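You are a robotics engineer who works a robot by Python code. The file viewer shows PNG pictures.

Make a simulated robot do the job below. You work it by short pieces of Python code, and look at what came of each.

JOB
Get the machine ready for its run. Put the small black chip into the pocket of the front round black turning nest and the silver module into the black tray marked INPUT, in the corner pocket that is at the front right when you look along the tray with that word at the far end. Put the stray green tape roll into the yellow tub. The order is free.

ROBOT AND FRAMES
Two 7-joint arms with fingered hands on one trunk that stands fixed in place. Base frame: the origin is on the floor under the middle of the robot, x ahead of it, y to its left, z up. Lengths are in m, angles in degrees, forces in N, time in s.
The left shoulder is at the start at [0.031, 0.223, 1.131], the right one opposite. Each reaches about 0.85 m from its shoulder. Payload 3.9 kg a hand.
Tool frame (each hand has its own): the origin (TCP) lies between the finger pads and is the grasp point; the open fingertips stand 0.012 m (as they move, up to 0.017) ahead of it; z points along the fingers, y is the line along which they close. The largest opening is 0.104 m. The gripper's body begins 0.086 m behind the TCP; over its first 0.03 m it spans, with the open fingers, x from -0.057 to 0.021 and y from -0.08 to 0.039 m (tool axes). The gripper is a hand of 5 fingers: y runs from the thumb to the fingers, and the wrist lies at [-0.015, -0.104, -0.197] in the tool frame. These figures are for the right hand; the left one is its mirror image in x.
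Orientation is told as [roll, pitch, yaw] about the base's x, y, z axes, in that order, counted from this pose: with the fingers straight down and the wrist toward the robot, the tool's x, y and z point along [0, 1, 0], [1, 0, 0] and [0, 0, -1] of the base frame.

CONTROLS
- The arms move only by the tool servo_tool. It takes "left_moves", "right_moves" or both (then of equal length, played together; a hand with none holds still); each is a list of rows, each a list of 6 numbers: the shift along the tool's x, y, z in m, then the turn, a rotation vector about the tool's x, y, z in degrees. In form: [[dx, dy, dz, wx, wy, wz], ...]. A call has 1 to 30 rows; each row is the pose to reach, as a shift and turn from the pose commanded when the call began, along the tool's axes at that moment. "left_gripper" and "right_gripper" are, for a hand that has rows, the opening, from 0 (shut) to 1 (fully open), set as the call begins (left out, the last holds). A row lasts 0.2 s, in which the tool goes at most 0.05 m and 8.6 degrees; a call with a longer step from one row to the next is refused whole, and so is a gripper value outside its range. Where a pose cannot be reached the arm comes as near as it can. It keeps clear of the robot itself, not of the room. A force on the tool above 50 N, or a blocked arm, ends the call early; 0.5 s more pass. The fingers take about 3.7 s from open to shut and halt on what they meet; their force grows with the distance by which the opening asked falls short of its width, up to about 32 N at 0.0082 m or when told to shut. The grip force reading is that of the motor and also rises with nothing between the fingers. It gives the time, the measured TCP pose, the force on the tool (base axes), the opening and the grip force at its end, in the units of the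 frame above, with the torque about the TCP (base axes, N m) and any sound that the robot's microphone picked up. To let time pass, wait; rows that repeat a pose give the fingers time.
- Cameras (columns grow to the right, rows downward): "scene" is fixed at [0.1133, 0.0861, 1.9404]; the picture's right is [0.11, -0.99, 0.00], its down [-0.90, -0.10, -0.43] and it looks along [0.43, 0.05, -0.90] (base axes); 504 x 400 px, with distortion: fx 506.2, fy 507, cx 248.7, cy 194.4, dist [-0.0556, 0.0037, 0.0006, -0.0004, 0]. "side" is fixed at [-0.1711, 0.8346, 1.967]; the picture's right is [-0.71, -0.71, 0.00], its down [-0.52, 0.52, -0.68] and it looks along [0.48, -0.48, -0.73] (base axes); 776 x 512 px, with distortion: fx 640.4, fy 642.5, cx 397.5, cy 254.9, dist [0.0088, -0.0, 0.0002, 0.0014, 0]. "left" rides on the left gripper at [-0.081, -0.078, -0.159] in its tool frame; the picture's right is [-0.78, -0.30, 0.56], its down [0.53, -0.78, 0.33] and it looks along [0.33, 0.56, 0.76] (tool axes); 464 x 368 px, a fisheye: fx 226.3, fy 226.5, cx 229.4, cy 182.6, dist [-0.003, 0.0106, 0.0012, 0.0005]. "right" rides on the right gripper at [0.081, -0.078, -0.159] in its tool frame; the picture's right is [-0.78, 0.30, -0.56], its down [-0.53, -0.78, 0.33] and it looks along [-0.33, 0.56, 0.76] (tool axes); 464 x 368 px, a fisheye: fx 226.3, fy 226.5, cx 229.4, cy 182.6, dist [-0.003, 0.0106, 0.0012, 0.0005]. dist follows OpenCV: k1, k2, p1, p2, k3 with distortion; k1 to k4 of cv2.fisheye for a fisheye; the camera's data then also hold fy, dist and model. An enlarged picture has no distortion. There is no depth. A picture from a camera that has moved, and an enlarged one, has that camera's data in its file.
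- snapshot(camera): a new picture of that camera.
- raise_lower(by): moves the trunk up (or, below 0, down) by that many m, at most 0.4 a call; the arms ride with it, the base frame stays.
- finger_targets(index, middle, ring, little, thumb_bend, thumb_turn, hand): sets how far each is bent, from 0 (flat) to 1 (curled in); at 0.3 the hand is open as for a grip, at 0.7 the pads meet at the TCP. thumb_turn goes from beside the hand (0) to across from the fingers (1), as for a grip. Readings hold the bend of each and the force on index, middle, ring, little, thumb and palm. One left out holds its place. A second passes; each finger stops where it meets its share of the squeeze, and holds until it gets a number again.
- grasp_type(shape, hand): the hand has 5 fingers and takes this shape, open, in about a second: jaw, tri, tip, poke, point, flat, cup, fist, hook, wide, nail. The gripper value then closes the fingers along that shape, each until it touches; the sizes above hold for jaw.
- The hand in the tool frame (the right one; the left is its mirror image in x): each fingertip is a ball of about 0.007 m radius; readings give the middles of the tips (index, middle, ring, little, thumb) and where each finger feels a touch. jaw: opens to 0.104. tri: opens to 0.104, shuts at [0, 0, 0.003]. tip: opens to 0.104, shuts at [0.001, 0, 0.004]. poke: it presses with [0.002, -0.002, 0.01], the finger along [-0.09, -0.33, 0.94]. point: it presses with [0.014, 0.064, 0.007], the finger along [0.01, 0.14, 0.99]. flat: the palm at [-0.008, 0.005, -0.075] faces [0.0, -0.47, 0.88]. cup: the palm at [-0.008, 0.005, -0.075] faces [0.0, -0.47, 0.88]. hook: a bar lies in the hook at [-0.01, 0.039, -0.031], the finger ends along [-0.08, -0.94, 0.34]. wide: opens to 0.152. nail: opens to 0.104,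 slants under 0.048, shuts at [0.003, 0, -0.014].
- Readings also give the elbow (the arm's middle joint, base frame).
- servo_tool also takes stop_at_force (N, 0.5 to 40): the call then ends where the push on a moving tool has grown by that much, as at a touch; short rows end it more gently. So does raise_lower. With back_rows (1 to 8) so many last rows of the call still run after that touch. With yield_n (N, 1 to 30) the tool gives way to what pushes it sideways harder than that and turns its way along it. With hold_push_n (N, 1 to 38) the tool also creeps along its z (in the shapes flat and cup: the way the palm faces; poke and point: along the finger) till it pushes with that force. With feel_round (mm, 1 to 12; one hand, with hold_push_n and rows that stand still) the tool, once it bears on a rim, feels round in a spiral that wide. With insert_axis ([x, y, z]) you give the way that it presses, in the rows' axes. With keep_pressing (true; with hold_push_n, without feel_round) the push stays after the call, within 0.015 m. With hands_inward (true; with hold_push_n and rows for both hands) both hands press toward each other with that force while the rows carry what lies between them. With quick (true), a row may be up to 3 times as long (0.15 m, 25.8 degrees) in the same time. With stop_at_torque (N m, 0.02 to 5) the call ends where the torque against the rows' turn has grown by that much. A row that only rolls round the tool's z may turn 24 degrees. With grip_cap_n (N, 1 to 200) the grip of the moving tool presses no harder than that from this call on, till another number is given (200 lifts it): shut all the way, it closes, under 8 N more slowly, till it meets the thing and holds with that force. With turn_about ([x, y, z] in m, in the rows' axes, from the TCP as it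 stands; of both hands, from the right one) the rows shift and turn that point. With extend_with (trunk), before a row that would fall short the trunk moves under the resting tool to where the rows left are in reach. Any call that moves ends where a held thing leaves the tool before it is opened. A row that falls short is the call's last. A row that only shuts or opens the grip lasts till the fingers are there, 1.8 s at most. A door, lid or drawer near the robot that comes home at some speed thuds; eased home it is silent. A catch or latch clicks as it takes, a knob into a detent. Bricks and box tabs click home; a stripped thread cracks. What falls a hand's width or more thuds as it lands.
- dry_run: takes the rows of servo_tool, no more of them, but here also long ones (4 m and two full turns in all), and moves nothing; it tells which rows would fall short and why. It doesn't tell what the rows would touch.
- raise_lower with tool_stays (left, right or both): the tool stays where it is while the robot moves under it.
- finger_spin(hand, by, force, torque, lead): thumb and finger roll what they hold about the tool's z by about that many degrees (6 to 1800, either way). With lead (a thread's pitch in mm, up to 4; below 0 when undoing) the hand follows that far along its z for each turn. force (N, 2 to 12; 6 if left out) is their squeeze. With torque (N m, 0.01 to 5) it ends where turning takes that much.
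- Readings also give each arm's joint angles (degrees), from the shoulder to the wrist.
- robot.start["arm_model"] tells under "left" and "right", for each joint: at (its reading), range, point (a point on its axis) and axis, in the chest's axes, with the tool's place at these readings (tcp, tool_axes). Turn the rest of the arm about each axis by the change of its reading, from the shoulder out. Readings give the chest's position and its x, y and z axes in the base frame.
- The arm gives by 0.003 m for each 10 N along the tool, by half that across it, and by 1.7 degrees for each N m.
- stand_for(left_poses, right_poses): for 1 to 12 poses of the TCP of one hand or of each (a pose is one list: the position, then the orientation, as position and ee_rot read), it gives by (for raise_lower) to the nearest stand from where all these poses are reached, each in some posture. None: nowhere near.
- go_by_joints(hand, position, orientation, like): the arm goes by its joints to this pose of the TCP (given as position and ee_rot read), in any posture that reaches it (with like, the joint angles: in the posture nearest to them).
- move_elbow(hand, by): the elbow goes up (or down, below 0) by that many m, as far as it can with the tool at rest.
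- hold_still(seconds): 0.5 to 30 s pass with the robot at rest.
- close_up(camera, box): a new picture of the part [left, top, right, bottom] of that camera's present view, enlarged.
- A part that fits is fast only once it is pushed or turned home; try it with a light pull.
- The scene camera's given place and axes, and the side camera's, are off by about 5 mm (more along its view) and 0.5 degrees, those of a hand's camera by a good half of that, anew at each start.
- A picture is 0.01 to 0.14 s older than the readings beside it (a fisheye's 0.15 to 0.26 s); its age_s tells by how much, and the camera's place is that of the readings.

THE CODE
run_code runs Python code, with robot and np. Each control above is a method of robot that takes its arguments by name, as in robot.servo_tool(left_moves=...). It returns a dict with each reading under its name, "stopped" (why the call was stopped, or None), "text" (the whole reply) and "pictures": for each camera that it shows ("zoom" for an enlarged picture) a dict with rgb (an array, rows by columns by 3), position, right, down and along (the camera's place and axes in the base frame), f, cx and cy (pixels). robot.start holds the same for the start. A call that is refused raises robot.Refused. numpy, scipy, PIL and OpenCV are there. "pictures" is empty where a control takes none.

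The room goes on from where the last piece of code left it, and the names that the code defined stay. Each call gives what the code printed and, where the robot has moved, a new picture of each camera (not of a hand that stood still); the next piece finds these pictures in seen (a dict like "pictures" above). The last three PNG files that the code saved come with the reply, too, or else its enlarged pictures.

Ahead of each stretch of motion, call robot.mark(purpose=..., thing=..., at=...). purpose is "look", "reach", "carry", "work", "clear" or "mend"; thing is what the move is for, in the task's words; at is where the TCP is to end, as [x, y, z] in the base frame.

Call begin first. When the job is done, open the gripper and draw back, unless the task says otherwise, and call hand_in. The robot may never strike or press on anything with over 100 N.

Request:
begin()

```text
The code runs in /workdir/runs/start0.
clock: 0.0
left_position: [0.344, 0.3684, 1.2667]
left_ee_rot: [-0.1, 0.0, -0.1]
left_force: [0.4, 0.0, 0.0]
left_ft_torque: [0.01, -0.01, -0.02]
left_width: 0.1037
left_grasp_force: 0.0
left_shape: jaw
left_bend: [0.3, 0.3, 0.3, 0.3, 0.3, 0.97]
left_finger forces: [0.0, 0.0, 0.0, 0.0, 0.0, 0.0]
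left_fingertips: [[-0.006, 0.0579, 0.0024], [0.0108, 0.0587, 0.0038], [0.0283, 0.0594, 0.0003], [0.0425, 0.0573, -0.0194], [0.0003, -0.0592, 0.0026]]
left_joint angles: [16.1, 120.1, 31.6, 102.7, 117.0, -87.0, 26.6]
left_elbow: [0.0104, 0.5029, 1.306]
right_position: [0.3676, 0.0374, 1.1924]
right_ee_rot: [-0.1, 0.0, 0.0]
right_force: [0.3, 0.0, -0.1]
right_ft_torque: [0.02, -0.04, 0.01]
right_width: 0.1038
right_grasp_force: 0.0
right_shape: jaw
right_bend: [0.3, 0.3, 0.3, 0.3, 0.3, 0.97]
right_finger forces: [0.0, 0.0, 0.0, 0.0, 0.0, 0.1]
right_fingertips: [[0.0052, 0.0587, 0.0034], [-0.0113, 0.0587, 0.004], [-0.0279, 0.0588, 0.0002], [-0.0433, 0.0568, -0.0185], [0.0003, -0.0584, 0.0018]]
right_joint angles: [135.2, 13.1, -82.0, 102.7, -84.2, 97.8, -89.7]
right_elbow: [0.2744, -0.2785, 1.3422]
trunk travel left (down, up): [-0.249, 0.142]
chest position: [-0.0096, 0.002, 1.1333]
chest axes: [[0.9973, -0.0003, -0.0741], [0.0002, 1.0, -0.0018], [0.0741, 0.0018, 0.9972]]
at 0 s; pictures: scene, right, left, side
```

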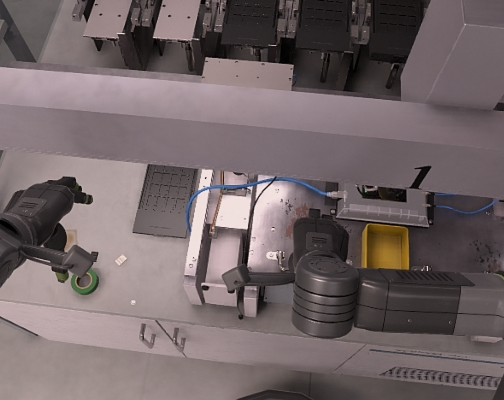

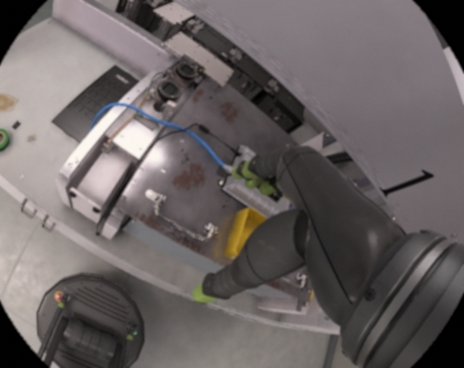

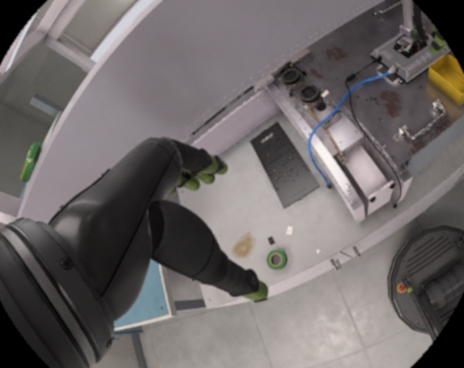

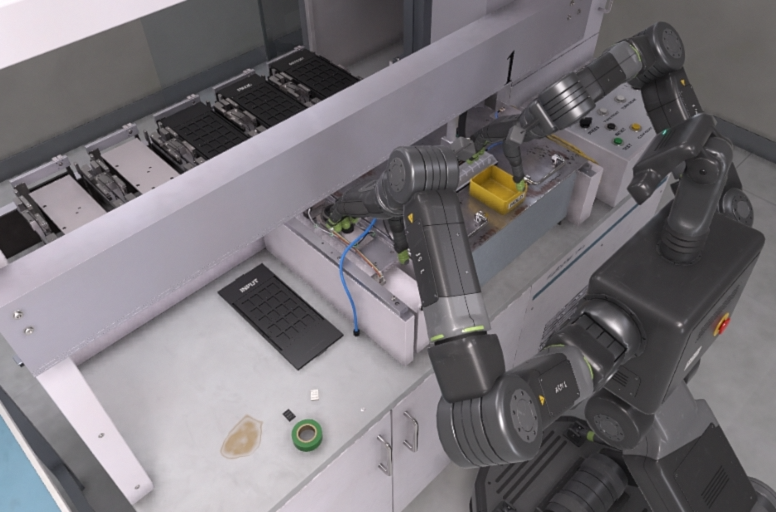

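```python
from PIL import Image
import cv2, json
print(robot.start.keys())
for k,v in robot.start['pictures'].items():
    print(k,{a:(b if a!='rgb' else b.shape) for a,b in v.items()})
print(robot.start['arm_model'])
def save(p,name,s=1):
    im=Image.fromarray(p['rgb'])
    if s!=1: im=im.resize((int(im.width*s),int(im.height*s)),Image.LANCZOS)
    im.save(name)
z1=robot.close_up(camera='side',box=[200,250,360,380])['pictures']['zoom']
z2=robot.close_up(camera='side',box=[260,375,360,460])['pictures']['zoom']
z3=robot.close_up(camera='left',box=[265,50,345,120])['pictures']['zoom']
print({a:(b if a!='rgb' else b.shape) for a,b in z1.items()})
```

```text
dict_keys(['stopped', 'text', 'clock', 'left_position', 'left_ee_rot', 'left_force', 'left_ft_torque', 'left_width', 'left_grasp_force', 'left_shape', 'left_bend', 'left_finger forces', 'left_fingertips', 'left_joint angles', 'left_elbow', 'right_position', 'right_ee_rot', 'right_force', 'right_ft_torque', 'right_width', 'right_grasp_force', 'right_shape', 'right_bend', 'right_finger forces', 'right_fingertips', 'right_joint angles', 'right_elbow', 'trunk travel left (down, up)', 'chest position', 'chest axes', 'pictures', 'arm_model'])
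scene {'position': array([0.1133, 0.0861, 1.9404]), 'right': array([ 0.1129, -0.9936,  0.    ]), 'down': array([-0.8974, -0.102 , -0.4292]), 'along': array([ 0.4265,  0.0485, -0.9032]), 'f': 506.2, 'cx': 248.7, 'cy': 194.4, 'fy': 507.0, 'dist': array([-0.0556,  0.0037,  0.0006, -0.0004,  0.    ]), 'model': 'radial', 'age_s': 0.04, 'rgb': (400, 504, 3)}
right {'position': array([0.2901, 0.1206, 1.3529]), 'right': array([ 0.2975, -0.7754,  0.557 ]), 'down': array([-0.7773, -0.5355, -0.3302]), 'along': array([ 0.5543, -0.3346, -0.7621]), 'f': 226.3, 'cx': 229.4, 'cy': 182.6, 'fy': 226.5, 'dist': array([-0.003 ,  0.0106,  0.0012,  0.0005]), 'model': 'fisheye', 'age_s': 0.214, 'rgb': (368, 464, 3)}
left {'position': array([0.2655, 0.2878, 1.4272]), 'right': array([-0.2954, -0.7783, -0.5541]), 'down': array([-0.7773,  0.533 , -0.3343]), 'along': array([ 0.5555,  0.332 , -0.7624]), 'f': 226.3, 'cx': 229.4, 'cy': 182.6, 'fy': 226.5, 'dist': array([-0.003 ,  0.0106,  0.0012,  0.0005]), 'model': 'fisheye', 'age_s': 0.241, 'rgb': (368, 464, 3)}
side {'position': array([-0.1711,  0.8346,  1.967 ]), 'right': array([-0.7064, -0.7078,  0.    ]), 'down': array([-0.5169,  0.5159, -0.6831]), 'along': array([ 0.4835, -0.4826, -0.7303]), 'f': 640.4, 'cx': 397.5, 'cy': 254.9, 'fy': 642.5, 'dist': array([ 0.0088, -0.    ,  0.0002,  0.0014,  0.    ]), 'model': 'radial', 'age_s': 0.055, 'rgb': (512, 776, 3)}
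{'left': {'at': [16.09, 120.11, 31.61, 102.73, 116.97, -86.95, 26.64], 'range': [[-66.0, 170.0], [-23.0, 147.0], [-147.0, 147.0], [2.0, 144.0], [-164.0, 164.0], [-115.0, 115.0], [-172.0, 172.0]], 'point': [[0.0399, 0.1515, 0.0009], [0.0399, 0.221, 0.001], [0.0262, 0.306, 0.0485], [0.0082, 0.4989, 0.1728], [0.0768, 0.4712, 0.2383], [0.2221, 0.3791, 0.351], [0.2583, 0.3792, 0.3097]], 'axis': [[0.0001, -1.0, -0.0018], [0.9608, -0.0004, 0.2772], [0.1392, -0.8642, -0.4836], [0.7078, 0.4283, -0.5618], [-0.7062, 0.448, -0.5482], [-0.3361, -0.8936, -0.2974], [-0.6598, -0.002, 0.7515]], 'slides': [False, False, False, False, False, False, False], 'tcp': [0.341, 0.3645, 0.1621], 'tool_axes': [[-0.001, 1.0, 0.0017], [0.9972, 0.0009, 0.0747], [0.0747, 0.0018, -0.9972]]}, 'right': {'at': [135.22, 13.13, -82.02, 102.75, -84.2, 97.77, -89.67], 'range': [[-66.0, 170.0], [-23.0, 147.0], [-147.0, 147.0], [2.0, 144.0], [-164.0, 164.0], [-115.0, 115.0], [-172.0, 172.0]], 'point': [[0.0399, -0.1556, 0.0003], [0.04, -0.2251, 0.0002], [0.1074, -0.2475, 0.0681], [0.2659, -0.2806, 0.2317], [0.2705, -0.1849, 0.256], [0.2514, 0.0188, 0.2766], [0.2877, 0.0189, 0.2353]], 'axis': [[0.0001, -1.0, -0.0018], [0.7098, 0.0013, -0.7044], [0.686, -0.2283, 0.6908], [-0.7251, -0.1364, 0.675], [-0.093, 0.9906, 0.1003], [-0.7521, -0.004, -0.659], [0.659, 0.0015, -0.7521]], 'slides': [False, False, False, False, False, False, False], 'tcp': [0.3701, 0.0342, 0.0877], 'tool_axes': [[0.0004, 1.0, 0.0024], [0.9973, -0.0006, 0.0736], [0.0737, 0.0023, -0.9973]]}}
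{'position': array([-0.1711,  0.8346,  1.967 ]), 'right': array([-0.7064, -0.7078,  0.    ]), 'down': array([-0.5169,  0.5159, -0.6831]), 'along': array([ 0.4835, -0.4826, -0.7303]), 'f': 2536.3, 'cx': 853.4, 'cy': 19.2, 'age_s': 0.055, 'rgb': (513, 776, 3)}
at 0 s; pictures: 002_zoom.png, 003_zoom.png, 004_zoom.png
```

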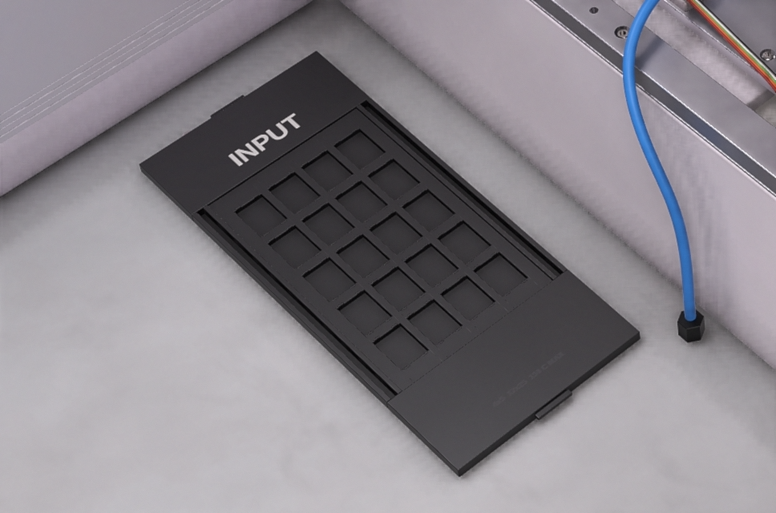

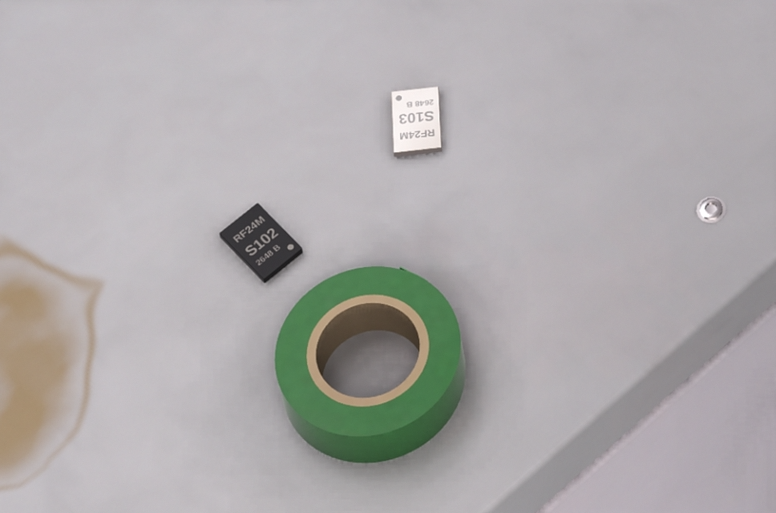

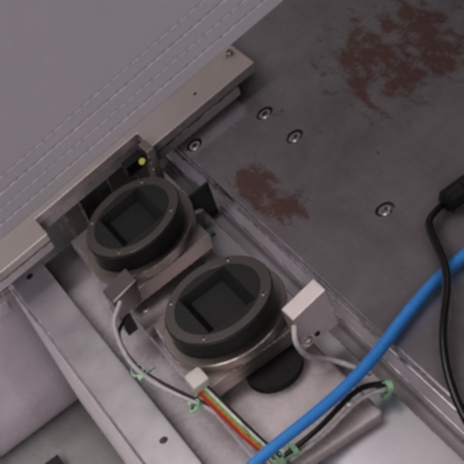

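```python
def cu(cam,box):
    return robot.close_up(camera=cam,box=box)['pictures']['zoom']
z4=cu('right',[140,50,220,120])
z5=cu('left',[190,20,464,300])
z6=cu('right',[30,0,330,300])
print({a:(b if a!='rgb' else b.shape) for a,b in z3.items()})
```

```text
{'position': array([0.2655, 0.2878, 1.4272]), 'right': array([-0.2954, -0.7783, -0.5541]), 'down': array([-0.7773,  0.533 , -0.3343]), 'along': array([ 0.5555,  0.332 , -0.7624]), 'f': 965.1, 'cx': -157.6, 'cy': 726.1, 'age_s': 0.241, 'rgb': (464, 464, 3)}
at 0 s; pictures: 005_zoom.png, 006_zoom.png, 007_zoom.png
```

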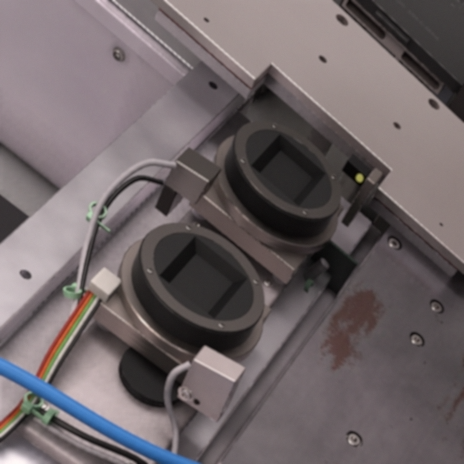

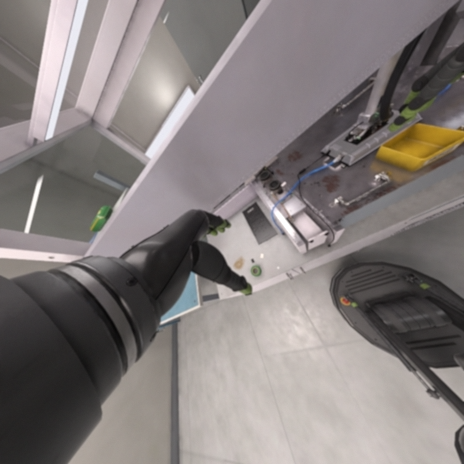

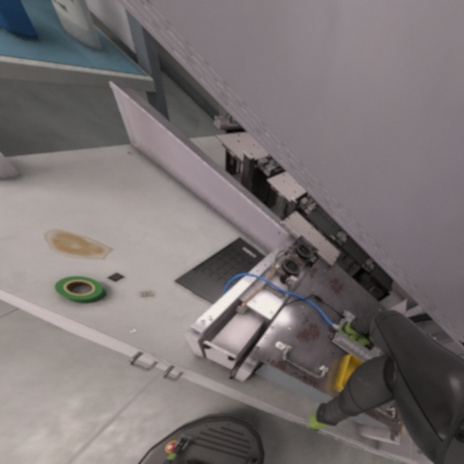

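```python
z7=cu('scene',[120,150,280,270])
z8=cu('scene',[50,230,150,315])
z9=cu('side',[280,170,440,300])
```

```text
at 0 s; pictures: 008_zoom.png, 009_zoom.png, 010_zoom.png
```

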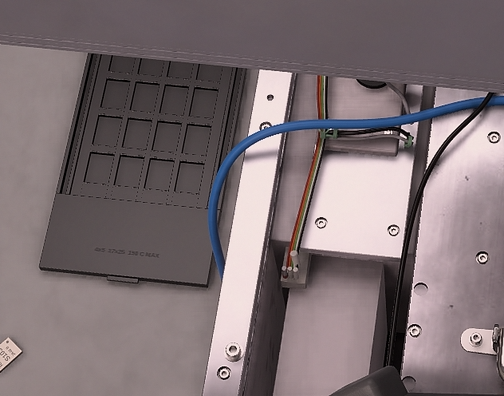

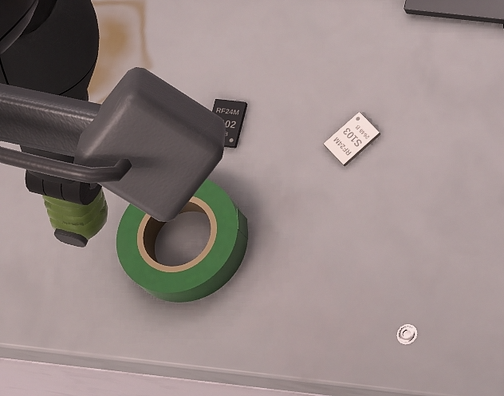

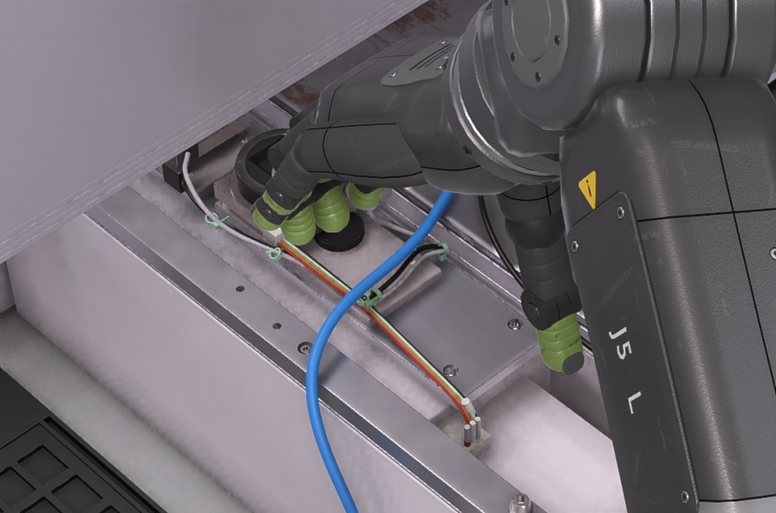

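```python
from scipy.spatial.transform import Rotation as Rot
from scipy.optimize import least_squares
np.set_printoptions(precision=4,suppress=True,linewidth=160)
def camR(p):
    M=np.array([p['right'],p['down'],p['along']]).T
    U,_,Vt=np.linalg.svd(M); return U@Vt
def norm_pt(p,uv):
    uv=np.array(uv,float)
    if 'dist' in p and p.get('dist') is not None:
        K=np.array([[p['f'],0,p['cx']],[0,p.get('fy',p['f']),p['cy']],[0,0,1]])
        if p['model']=='fisheye':
            n=cv2.fisheye.undistortPoints(uv.reshape(1,1,2),K,np.array(p['dist']).reshape(4,1)).ravel()
        else:
            n=cv2.undistortPoints(uv.reshape(1,1,2),K,np.array(p['dist'])).ravel()
    else:
        n=np.array([(uv[0]-p['cx'])/p['f'],(uv[1]-p['cy'])/p.get('fy',p['f'])])
    v=np.array([n[0],n[1],1]); return v/np.linalg.norm(v)
def ray(p,uv):
    return np.array(p['position'],float), camR(p)@norm_pt(p,uv)
def onz(p,uv,z):
    o,d=ray(p,uv); return o+d*(z-o[2])/d[2]
def tri(*obs):
    A=np.zeros((3,3));b=np.zeros(3);rs=[ray(p,uv) for p,uv in obs]
    for o,d in rs:
        M=np.eye(3)-np.outer(d,d);A+=M;b+=M@o
    X=np.linalg.solve(A,b)
    return X,[round(float(np.linalg.norm(np.cross(X-o,d))),4) for o,d in rs]
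def proj(p,X):
    X=np.atleast_2d(np.array(X,float))
    c=(X-p['position'])@camR(p)
    if 'dist' in p and p.get('dist') is not None:
        K=np.array([[p['f'],0,p['cx']],[0,p.get('fy',p['f']),p['cy']],[0,0,1]])
        if p['model']=='fisheye':
            uv=cv2.fisheye.projectPoints(c.reshape(-1,1,3),np.zeros(3),np.zeros(3),K,np.array(p['dist']).reshape(4,1))[0]
        else:
            uv=cv2.projectPoints(c.reshape(-1,1,3),np.zeros(3),np.zeros(3),K,np.array(p['dist']))[0]
        return uv.reshape(-1,2)
    return np.c_[c[:,0]/c[:,2]*p['f']+p['cx'],c[:,1]/c[:,2]*p.get('fy',p['f'])+p['cy']]
P0=robot.start['pictures']
print('module',tri((z2,(416,120)),(z8,(352,138))))
print('screw',tri((z2,(711,209)),(z8,(407,334))))
print('tape',tri((z2,(368,350)),(z8,(177,234))))
print('chip dot',tri((z2,(290.5,247)),(z8,(231.5,140))))
print('tray c1',tri((z1,(460,472)),(z7,(39.5,268))))
print('tray c2',tri((z1,(640,334)),(z7,(208,285))))
print('nest front',tri((z3,(220,303)),(z4,(201,276))))
print('nest back',tri((z3,(133,218)),(z4,(287,170))))
print('screw',tri((z3,(386,210)),(z4,(354,438))))
```

```text
module (array([0.4686, 0.4459, 0.7429]), [0.0039, 0.0039])
screw (array([0.3685, 0.3946, 0.7414]), [0.0041, 0.0041])
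tape (array([0.4024, 0.5196, 0.7606]), [0.0043, 0.0043])
chip dot (array([0.46  , 0.5096, 0.744 ]), [0.004, 0.004])
tray c1 (array([0.542 , 0.4319, 0.7465]), [0.0037, 0.0037])
tray c2 (array([0.5437, 0.2953, 0.7437]), [0.0034, 0.0034])
nest front (array([0.6688, 0.1813, 0.9967]), [0.0002, 0.0002])
nest back (array([0.7657, 0.1834, 0.9955]), [0.0011, 0.0011])
screw (array([0.6727, 0.0896, 0.9728]), [0.0008, 0.0008])
at 0 s; pictures: none, as the robot has not moved
```

```python
z10=cu('scene',[330,150,470,290])
z11=cu('side',[440,30,600,230])
z12=cu('right',[360,140,450,230])
```

```text
at 0 s; pictures: 011_zoom.png, 012_zoom.png, 013_zoom.png
```

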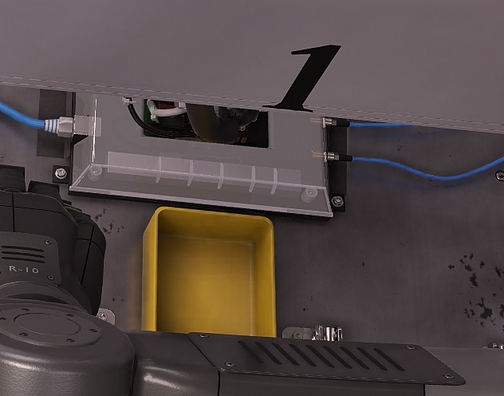

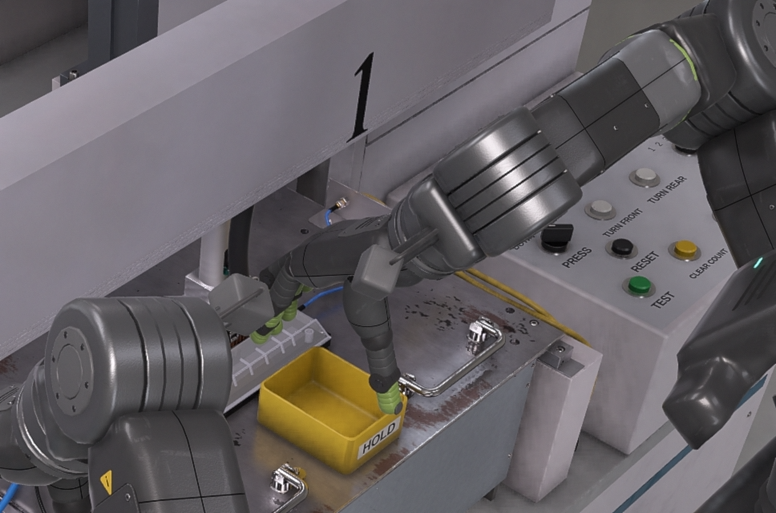

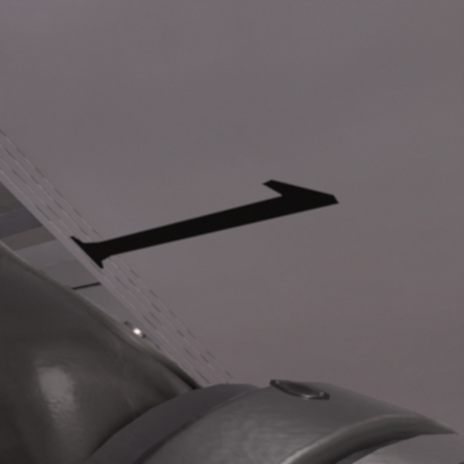

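```python
save(P0['left'],'a.png',2.5);save(P0['right'],'b.png',2.5);save(P0['side'],'c.png',1.8)
```

```text
at 0 s; pictures: a.png, b.png, c.png
```

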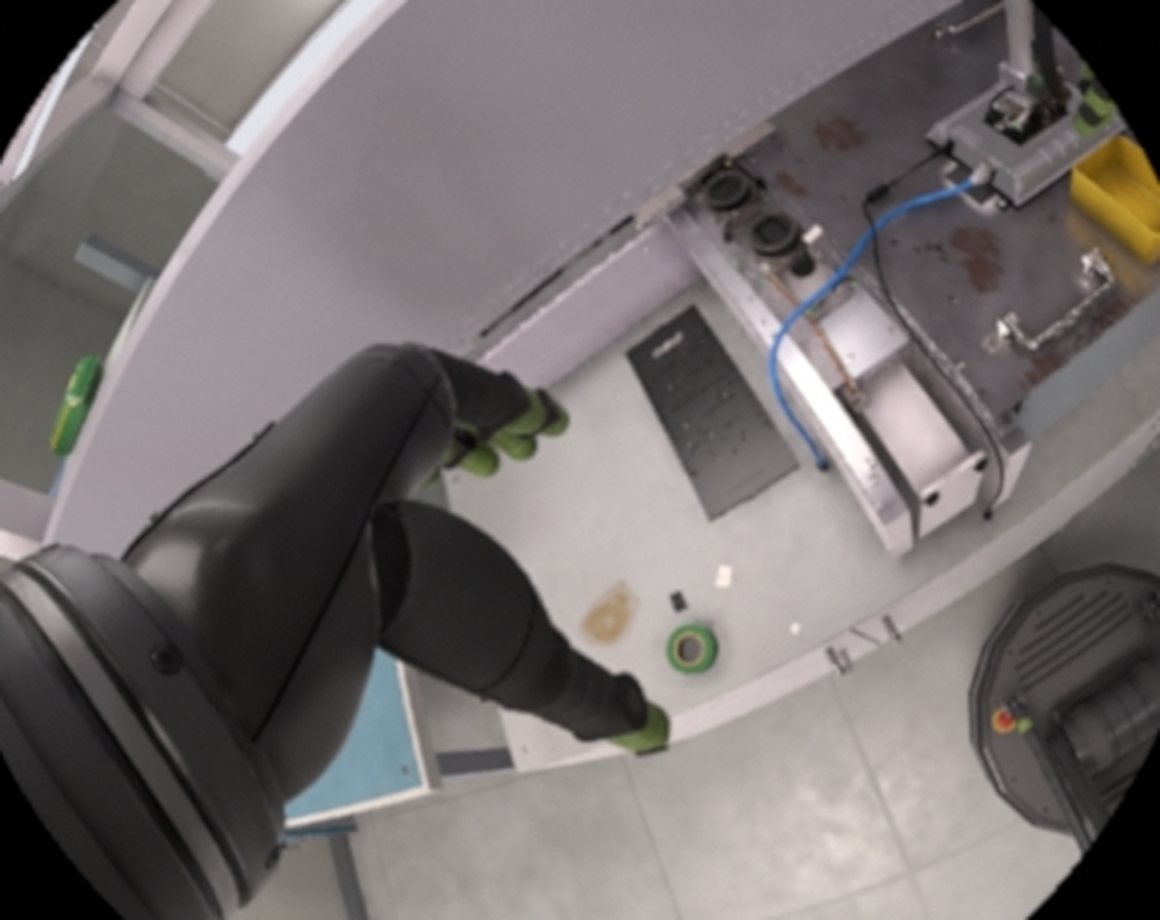

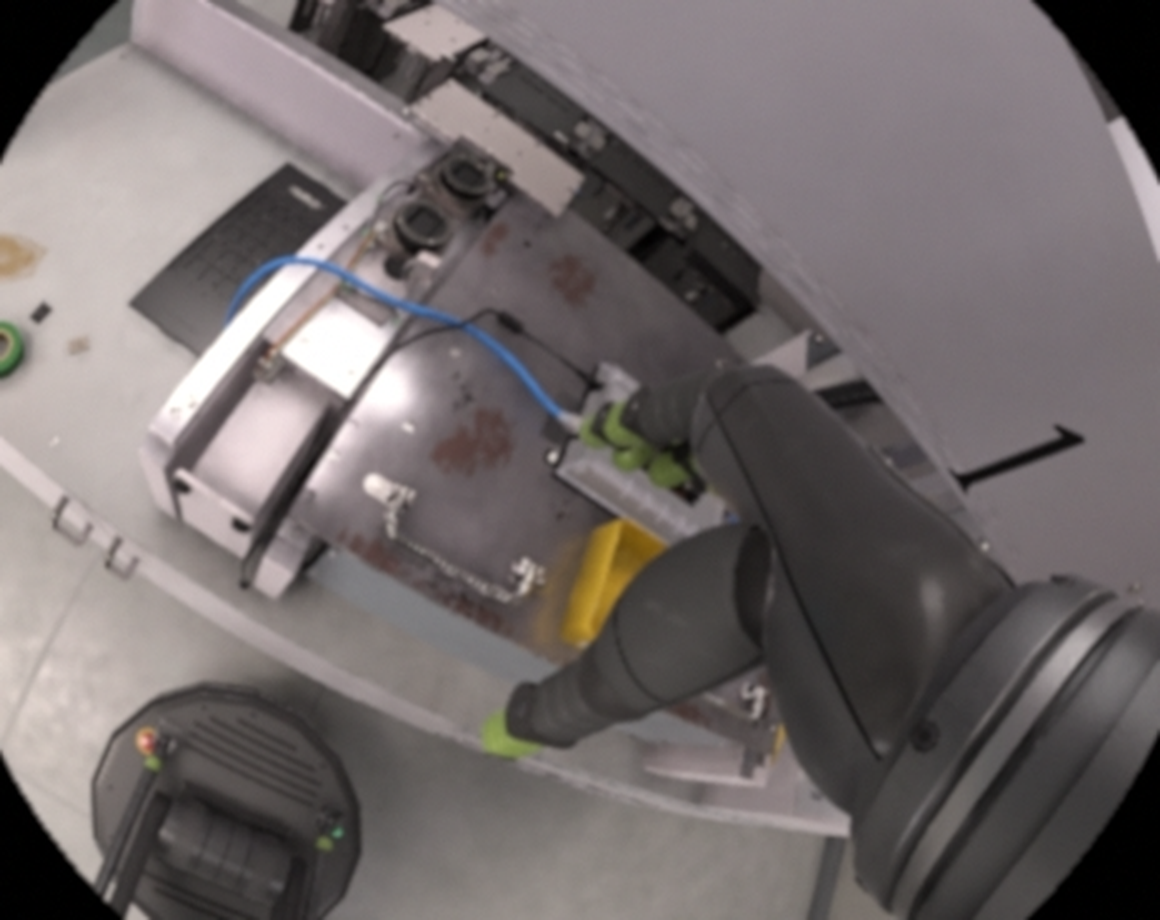

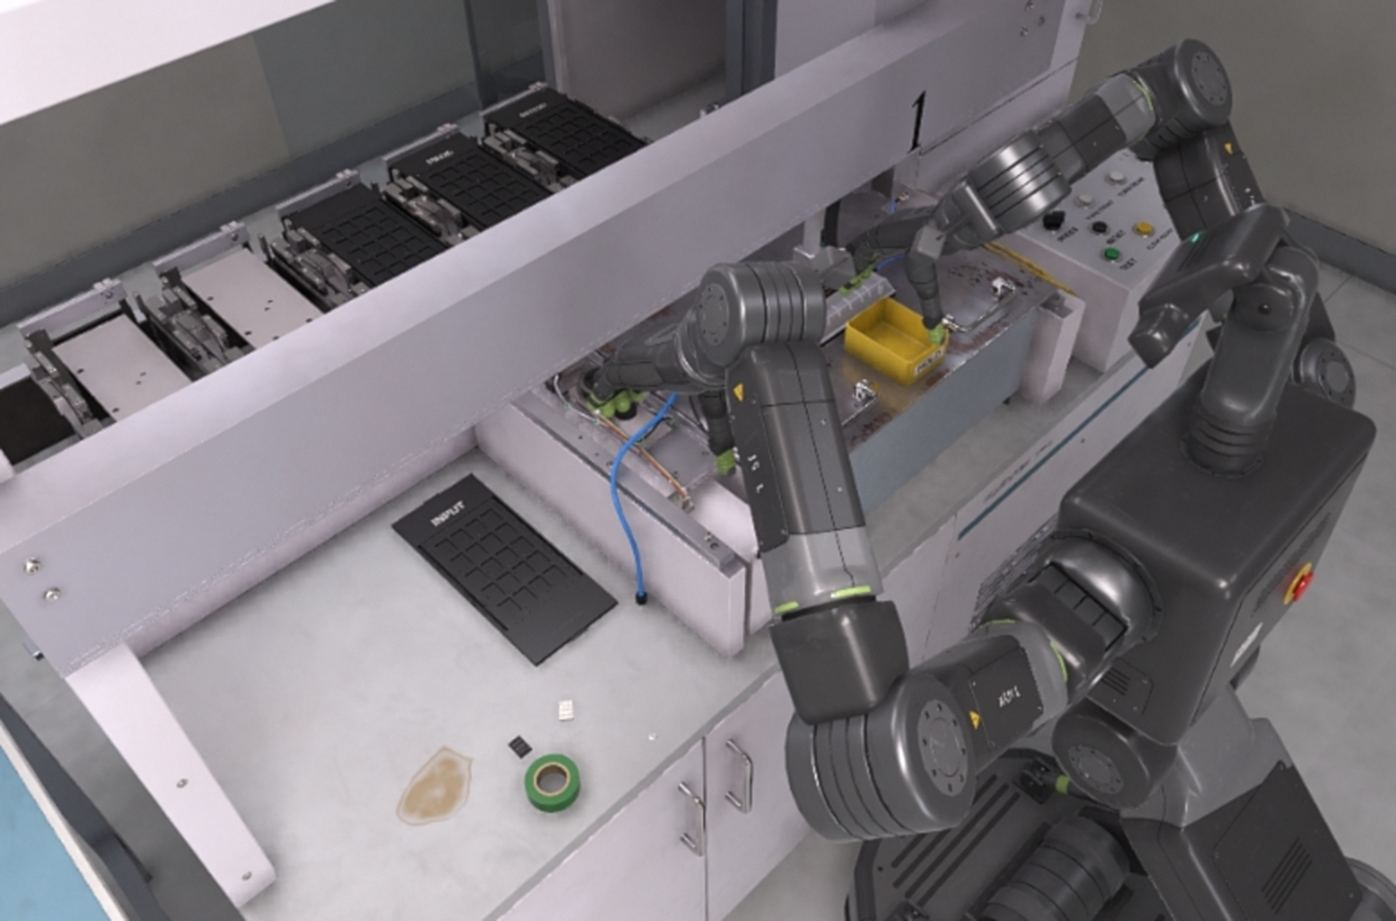

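```python
print('1 top',tri((z10,(340,44)),(z11,(373,52)),(z12,(338,203))))
print('1 top',tri((z10,(340,44)),(z11,(373,52))))
print('1 bl',tri((z10,(262,106)),(z11,(346,142)),(z12,(71,236))))
print('1 br',tri((z10,(313,112)),(z11,(368,130)),(z12,(103,266))))
print('tub far left',tri((z10,(157,207)),(z11,(257,387))))
print('tub far right',tri((z10,(275,217)),(z11,(319,346))))
for uv in [(257,387),(319,346),(353,442),(411,399)]:
    print(onz(z11,uv,0.96),onz(z11,uv,1.0))
print('screw',tri((z7,(321,223)),(z9,(450,371))))
print('screw',tri((z7,(393,230)),(z9,(515,324))))
print('hole',tri((z7,(270,97)),(z9,(277,326))))
print('bolt',tri((z7,(234,352)),(z9,(521,500))))
def onx(p,uv,x):
    o,d=ray(p,uv); return o+d*(x-o[0])/d[0]
```

```text
1 top (array([ 0.4678, -0.1209,  1.3404]), [0.0029, 0.0046, 0.0033])
1 top (array([ 0.4735, -0.1274,  1.3306]), [0.0001, 0.0001])
1 bl (array([ 0.4686, -0.1034,  1.2704]), [0.0031, 0.004, 0.0039])
1 br (array([ 0.4682, -0.1295,  1.2706]), [0.0035, 0.0046, 0.0047])
tub far left (array([ 0.5338, -0.112 ,  0.9735]), [0.0024, 0.0024])
tub far right (array([ 0.5334, -0.1986,  0.9739]), [0.0004, 0.0004])
[ 0.5462 -0.1249  0.96  ] [ 0.5177 -0.0867  1.    ]
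[ 0.5436 -0.213   0.96  ] [ 0.5152 -0.1714  1.    ]
[ 0.4349 -0.1283  0.96  ] [ 0.4108 -0.09    1.    ]
[ 0.4339 -0.2131  0.96  ] [ 0.4098 -0.1715  1.    ]
screw (array([0.5357, 0.1941, 0.9169]), [0.0028, 0.0028])
screw (array([0.5356, 0.1434, 0.9175]), [0.0025, 0.0025])
hole (array([0.6263, 0.2432, 0.9226]), [0.0023, 0.0023])
bolt (array([0.4332, 0.2382, 0.9291]), [0.0039, 0.0039])
at 0 s; pictures: none, as the robot has not moved
```

```python
z13=cu('left',[255,210,330,280])
z14=cu('left',[300,100,380,180])
z15=cu('right',[85,95,175,185])
```

```text
at 0 s; pictures: 014_zoom.png, 015_zoom.png, 016_zoom.png
```

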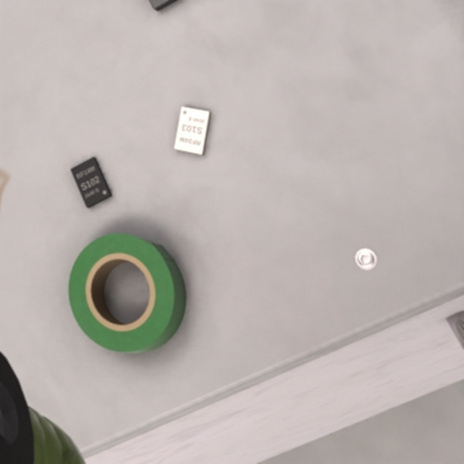

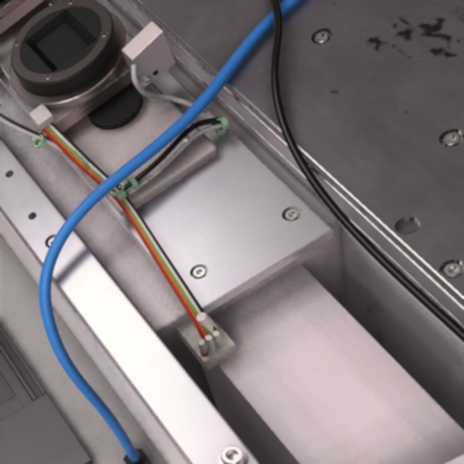

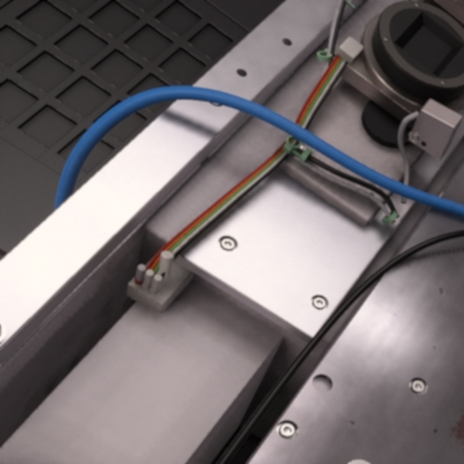

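```python
z16=cu('left',[240,115,335,212])
z17=cu('right',[0,105,70,185])
z18=cu('right',[45,60,145,150])
```

```text
at 0 s; pictures: 017_zoom.png, 018_zoom.png, 019_zoom.png
```

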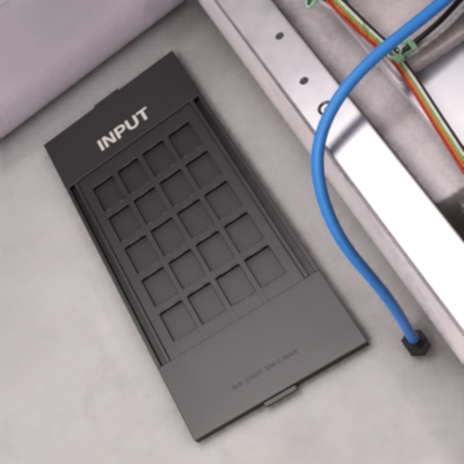

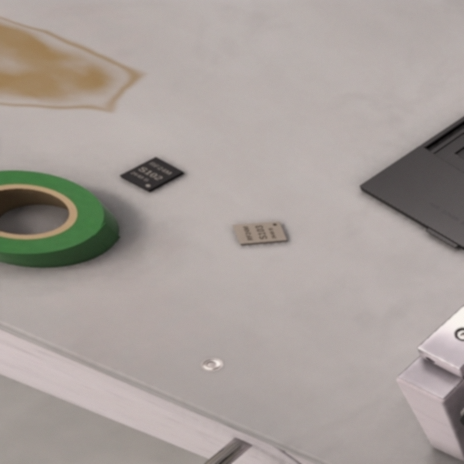

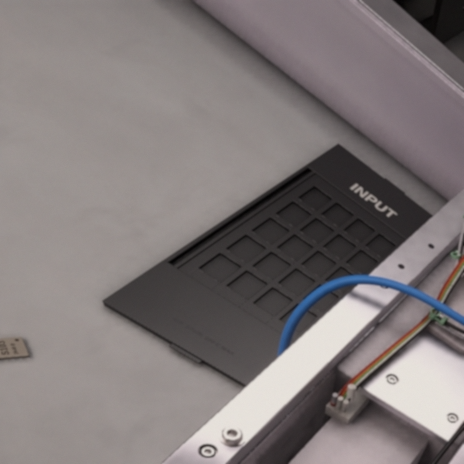

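```python
from PIL import ImageDraw
for n,c in dict(z1='side',z2='side',z3='left',z4='right',z5='left',z6='right',z7='scene',z8='scene',z9='side',z10='scene',z11='side',z12='right',z13='left',z14='left',z15='right',z16='left',z17='right',z18='right').items():
    globals()[n]['cam']=c; globals()[n]['name']=n
for k in P0: P0[k]['cam']=k; P0[k]['name']='P0'+k
def cu(cam,box,name=''):
    p=robot.close_up(camera=cam,box=[int(round(b)) for b in box])['pictures']['zoom']; p['cam']=cam; p['name']=name; return p
def montage(items,name,r=12,s=7,cols=7):
    W=2*r*s; rows=(len(items)+cols-1)//cols
    M=Image.new('RGB',(cols*(W+4),rows*(W+16)),'white'); D=ImageDraw.Draw(M)
    for i,(lab,p,uv) in enumerate(items):
        A=np.array([[1/s,0,uv[0]-r],[0,1/s,uv[1]-r]])
        c=cv2.warpAffine(p['rgb'],A,(W,W),flags=cv2.INTER_CUBIC|cv2.WARP_INVERSE_MAP)
        c=c.astype(float); lo,hi=c.min(),c.max(); c=((c-lo)/(hi-lo+1e-6)*255).astype(np.uint8)
        x,y=(i%cols)*(W+4),(i//cols)*(W+16)
        M.paste(Image.fromarray(c),(x,y+12)); D.text((x,y),f"{lab} {p.get('name','')} {uv[0]:.1f},{uv[1]:.1f}",fill='black')
        cx,cy=x+r*s,y+12+r*s
        D.line([cx-8,cy,cx+8,cy],fill='red');D.line([cx,cy-8,cx,cy+8],fill='red')
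    M.save(name)
L={
'moddot':[(z2,(399,98)),(z8,(358,119)),(z13,(185,112)),(z17,(275,225))],
'chipdot':[(z2,(290.5,247)),(z8,(231.5,140)),(z13,(104.5,192.5)),(z17,(148,186))],
'bscrew':[(z2,(711,209)),(z8,(407,334)),(z13,(366,259)),(z17,(212,365))],
'trayFL':[(z1,(460,472)),(z7,(39.5,268)),(z16,(195.5,440)),(z18,(103,302)),(z17,(360,186))],
'trayFR':[(z1,(640,334)),(z7,(208,285)),(z16,(368,342))],
'trayBL':[(z1,(140,165)),(z16,(44,145)),(z18,(338,143.5))],
'trayBR':[(z1,(317,51)),(z16,(172,51))],
's1':[(z7,(321,223)),(z9,(450,371)),(z14,(198.5,271.5)),(z15,(228,243))],
's2':[(z7,(393,230)),(z9,(515,324)),(z14,(291,214)),(z15,(319.5,302))],
'h1':[(z7,(270,97)),(z9,(277,326)),(z14,(32,215.5)),(z15,(241.5,72.5))],
'h2':[(z9,(240,289)),(z14,(9.5,174)),(z15,(287,42))],
's3':[(z7,(494,137)),(z14,(321,36))],
's4':[(z7,(482,258)),(z14,(450,138)),(z15,(418,385.5))],
's5':[(z7,(415,330)),(z14,(452,269)),(z15,(287,429.5))],
's6':[(z3,(385.5,209.5)),(z4,(354,438.5))],
's7':[(z3,(294.5,136.5)),(z4,(417,339.5))],
's8':[(z3,(264.5,113.5)),(z4,(436.5,307))],
'led':[(z3,(142,161)),(z4,(359,177.5))],
'1top':[(z10,(340,44)),(z11,(373,52)),(z12,(338,203))],
'1bl':[(z10,(262,106)),(z11,(346,142)),(z12,(71,236))],
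}
it=[(k,p,uv) for k,v in L.items() for p,uv in v]
montage(it[:35],'a.png');montage(it[35:],'b.png')
```

```text
at 0 s; pictures: a.png, b.png
```

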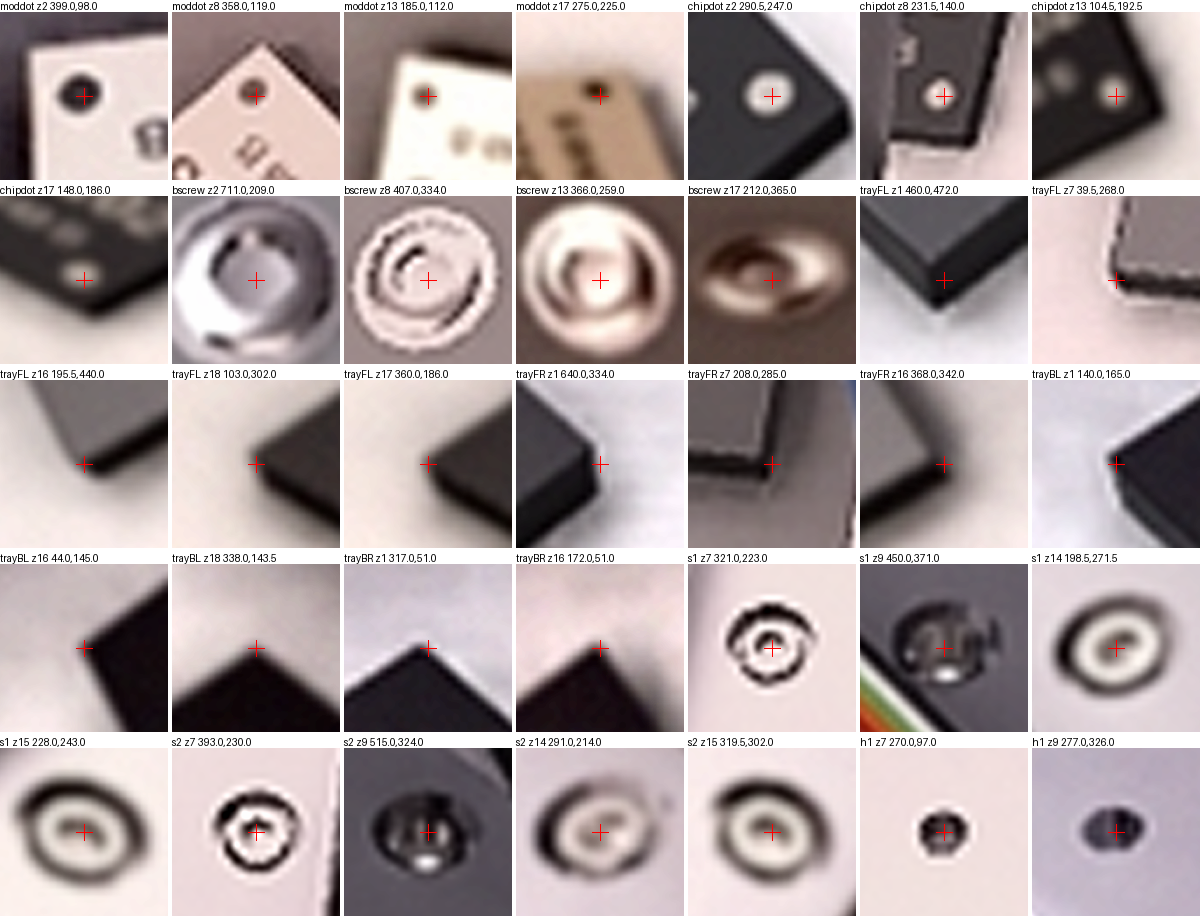

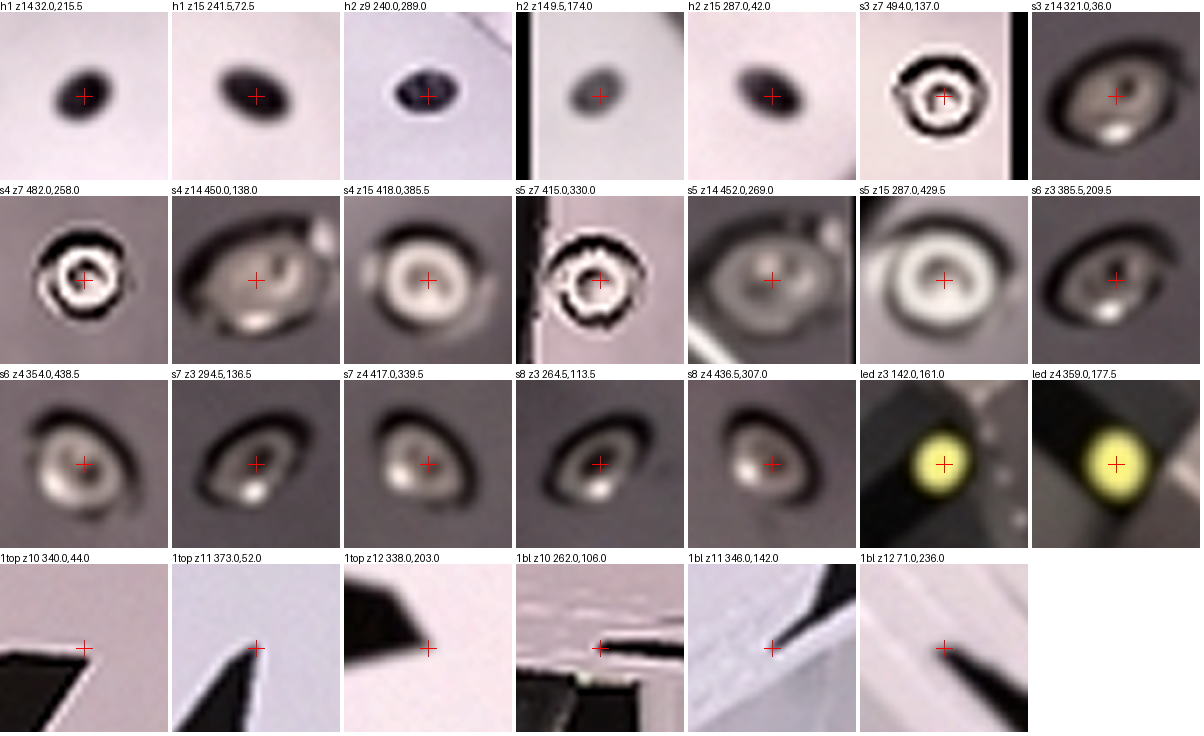

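```python
for k in L: L[k]=[(p,(uv[0]-0.5,uv[1]-0.4)) for p,uv in L[k]]
L['trayFL']=[(z1,(458.7,469.3)),(z7,(39.2,267.6)),(z16,(195.3,439)),(z18,(102.5,301)),(z17,(359.5,185.8))]
L['trayFR']=[(z1,(639.2,332)),(z7,(207,284.3)),(z16,(367.3,341))]
L['trayBL']=[(z1,(139,164)),(z16,(43.7,144.6)),(z18,(338,143.5))]
L['trayBR']=[(z1,(316.2,50.3)),(z16,(171.7,50.3))]
L['1top'][0]=(z10,(340.8,45.4))
CAMS=['scene','side','left','right']
CAL={c:np.zeros(6) for c in CAMS}
def corr(p,cal=None):
    e=(CAL if cal is None else cal)[p['cam']]
    R=camR(p); q=dict(p)
    q['position']=np.array(p['position'])+R@e[:3]
    R2=R@Rot.from_rotvec(e[3:]).as_matrix()
    q['right'],q['down'],q['along']=R2.T
    return q
def BA(L,extra=None,verbose=True):
    keys=list(L)
    X0=[tri(*[(corr(p),uv) for p,uv in L[k]])[0] for k in keys]
    obs=[]
    for i,k in enumerate(keys):
        for p,uv in L[k]:
            n=norm_pt(p,uv); n2=norm_pt(p,(uv[0]+.7,uv[1]+.7)); n3=norm_pt(p,(uv[0]+.7,uv[1]-.7))
            sig=np.hypot(0.6*max(np.linalg.norm(n-n2),np.linalg.norm(n-n3)),0.0003 if p['cam'] in('left','right') else 0.0001)
            a=np.cross(n,[0,1,0]);a/=np.linalg.norm(a);b=np.cross(n,a)
            obs.append((i,CAMS.index(p['cam']),np.array(p['position']),camR(p),a,b,sig,k,p['name']))
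    I=np.array([o[0] for o in obs]);C=np.array([o[1] for o in obs]);O=np.array([o[2] for o in obs]);RR=np.array([o[3] for o in obs]);A=np.array([o[4] for o in obs]);B=np.array([o[5] for o in obs]);S=np.array([o[6] for o in obs])
    pr=np.array([[.004,.004,.007]+[np.radians(.4)]*3]*2+[[.0022,.0022,.004]+[np.radians(.22)]*3]*2)
    def res(x):
        e=x[:24].reshape(4,6);X=x[24:].reshape(-1,3)
        c=np.einsum('nji,nj->ni',RR,X[I]-O)-e[C,:3]
        c=Rot.from_rotvec(e[C,3:]).inv().apply(c);c/=np.linalg.norm(c,axis=1)[:,None]
        r=[np.c_[(c*A).sum(1)/S,(c*B).sum(1)/S].ravel(),(e/pr).ravel()]
        if extra: r.append(np.array(extra(dict(zip(keys,X)),dict(zip(CAMS,e)))).ravel())
        return np.concatenate(r)
    x0=np.r_[np.concatenate([CAL[c] for c in CAMS]),np.ravel(X0)]
    s=least_squares(res,x0,x_scale=0.001,loss='soft_l1',f_scale=2)
    cov=np.linalg.inv(s.jac.T@s.jac); sd=np.sqrt(np.diag(cov))
    for j,c in enumerate(CAMS):
        CAL[c]=s.x[6*j:6*j+6]; print(c,CAL[c][:3]*1000,np.degrees(CAL[c][3:]),'sd',np.round(sd[6*j:6*j+3]*1000,1),np.round(np.degrees(sd[6*j+3:6*j+6]),2))
    r=s.fun[:2*len(obs)].reshape(-1,2); print('rms',np.sqrt((r**2).mean()))
    for o,q in zip(obs,r):
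        if np.linalg.norm(q)>2.5: print(' outlier',o[7],o[8],q)
    X=dict(zip(keys,s.x[24:].reshape(-1,3)))
    if verbose:
        for i,k in enumerate(keys): print(k,X[k],np.round(sd[24+3*i:27+3*i]*1000,1))
    return X
def ex0(X,e):
    return [(X['trayFL'][2]-X[k][2])/0.0003 for k in('trayFR','trayBL','trayBR')]+[(X['s1'][2]-X['s2'][2])/0.0003]+[(X['s3'][2]-X[k][2])/0.0005 for k in('s4','s5','s6','s7','s8')]
X=BA(L)
X=BA(L,ex0)
```

```text
scene [-1.048   1.1523  1.1266] [ 0.4162 -0.2381  0.1872] sd [2.8 2.2 4. ] [0.15 0.17 0.15]
side [ 0.4069 -0.9859 -1.3267] [ 0.2408  0.0364 -0.0387] sd [3.  3.2 5.7] [0.16 0.15 0.14]
left [0.2099 1.063  2.3447] [-0.0902 -0.1282  0.0758] sd [1.7 1.6 2.5] [0.14 0.15 0.14]
right [ 1.3711 -0.5339 -0.1179] [-0.1955  0.0887 -0.1361] sd [1.7 1.6 2.8] [0.15 0.15 0.14]
rms 0.3205749827978234
moddot [0.4781 0.4459 0.7635] [3.3 2.7 5.8]
chipdot [0.4591 0.5101 0.7633] [3.2 2.9 5.8]
bscrew [0.3686 0.3965 0.7607] [2.8 2.5 5.7]
trayFL [0.5405 0.433  0.768 ] [3.6 2.7 5.8]
trayFR [0.5407 0.2987 0.7669] [3.6 2.4 5.9]
trayBL [0.8532 0.433  0.7684] [5.7 3.  6.4]
trayBR [0.8522 0.2986 0.7697] [6.  2.8 6.8]
s1 [0.5326 0.1982 0.9354] [3.3 2.1 4.6]
s2 [0.5322 0.1483 0.9362] [3.3 2.2 4.7]
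h1 [0.6221 0.2467 0.9407] [3.7 2.2 4.7]
h2 [0.6588 0.2423 0.9404] [4.  2.2 4.7]
s3 [0.6013 0.086  0.9549] [3.7 2.4 4.7]
s4 [0.5111 0.0861 0.9553] [3.2 2.3 4.6]
s5 [0.4555 0.1251 0.955 ] [2.9 2.2 4.6]
s6 [0.6866 0.0864 0.9572] [4.4 2.5 4.9]
s7 [0.7772 0.0855 0.9558] [5.2 2.6 5. ]
s8 [0.81   0.0857 0.9555] [5.5 2.7 5.1]
led [0.823  0.1564 0.9766] [5.5 2.5 4.9]
1top [ 0.4671 -0.1184  1.345 ] [2.7 2.9 2.7]
1bl [ 0.4672 -0.0993  1.2768] [2.8 2.8 2.9]
scene [-0.9429  0.8474  1.2948] [ 0.3781 -0.2333  0.1832] sd [2.7 2.1 4. ] [0.13 0.17 0.15]
side [ 1.007  -1.7377 -1.9158] [ 0.1899  0.0188 -0.0657] sd [2.9 3.  5.6] [0.13 0.15 0.13]
left [0.1718 1.1848 2.6987] [-0.1077 -0.0786  0.085 ] sd [1.6 1.6 2.5] [0.13 0.13 0.13]
right [ 1.1831 -0.5318  0.0296] [-0.2617  0.1004 -0.1492] sd [1.7 1.6 2.7] [0.12 0.15 0.14]
rms 0.3547040130006829
moddot [0.478  0.4459 0.7622] [3.2 2.6 5.6]
chipdot [0.459  0.5102 0.762 ] [3.2 2.9 5.6]
bscrew [0.3684 0.3964 0.7596] [2.8 2.4 5.5]
trayFL [0.5405 0.433  0.7665] [3.6 2.6 5.6]
trayFR [0.5404 0.2986 0.7664] [3.5 2.3 5.6]
trayBL [0.8539 0.433  0.7664] [5.6 2.9 5.6]
trayBR [0.854  0.2981 0.7665] [5.6 2.7 5.6]
s1 [0.5324 0.1981 0.9348] [3.2 2.1 4.4]
s2 [0.5324 0.148  0.9348] [3.2 2.1 4.4]
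h1 [0.6222 0.2465 0.9397] [3.7 2.1 4.4]
h2 [0.659  0.2421 0.9392] [4.  2.2 4.5]
s3 [0.601  0.0859 0.9545] [3.7 2.3 4.4]
s4 [0.5111 0.0858 0.9545] [3.1 2.3 4.4]
s5 [0.4553 0.1249 0.9544] [2.8 2.1 4.4]
s6 [0.6881 0.0857 0.9547] [4.3 2.4 4.4]
s7 [0.7777 0.085  0.9545] [4.9 2.5 4.4]
s8 [0.8102 0.0853 0.9545] [5.1 2.6 4.4]
led [0.8237 0.156  0.9753] [5.4 2.4 4.5]
1top [ 0.4671 -0.1185  1.3448] [2.7 2.9 2.6]
1bl [ 0.4671 -0.0995  1.2765] [2.8 2.8 2.8]
at 0 s; pictures: none, as the robot has not moved
```

```python
def cu_at(cam,Xw,half,name='',base=None):
    b=base or P0[cam]
    u,v=proj(corr(b),Xw)[0]
    H,W=b['rgb'].shape[:2]
    hw=half*W/H if cam in('scene','side') else half
    return cu(cam,[max(0,u-hw),max(0,v-half),min(W,u+hw),min(H,v+half)],name)
z19=cu_at('side',[0.468,0.48,0.76],22,'z19')
z20=cu_at('side',[0.64,0.33,0.766],22,'z20')
z21=cu_at('scene',[0.64,0.33,0.766],20,'z21')
```

```text
at 0 s; pictures: 020_zoom.png, 021_zoom.png, 022_zoom.png
```

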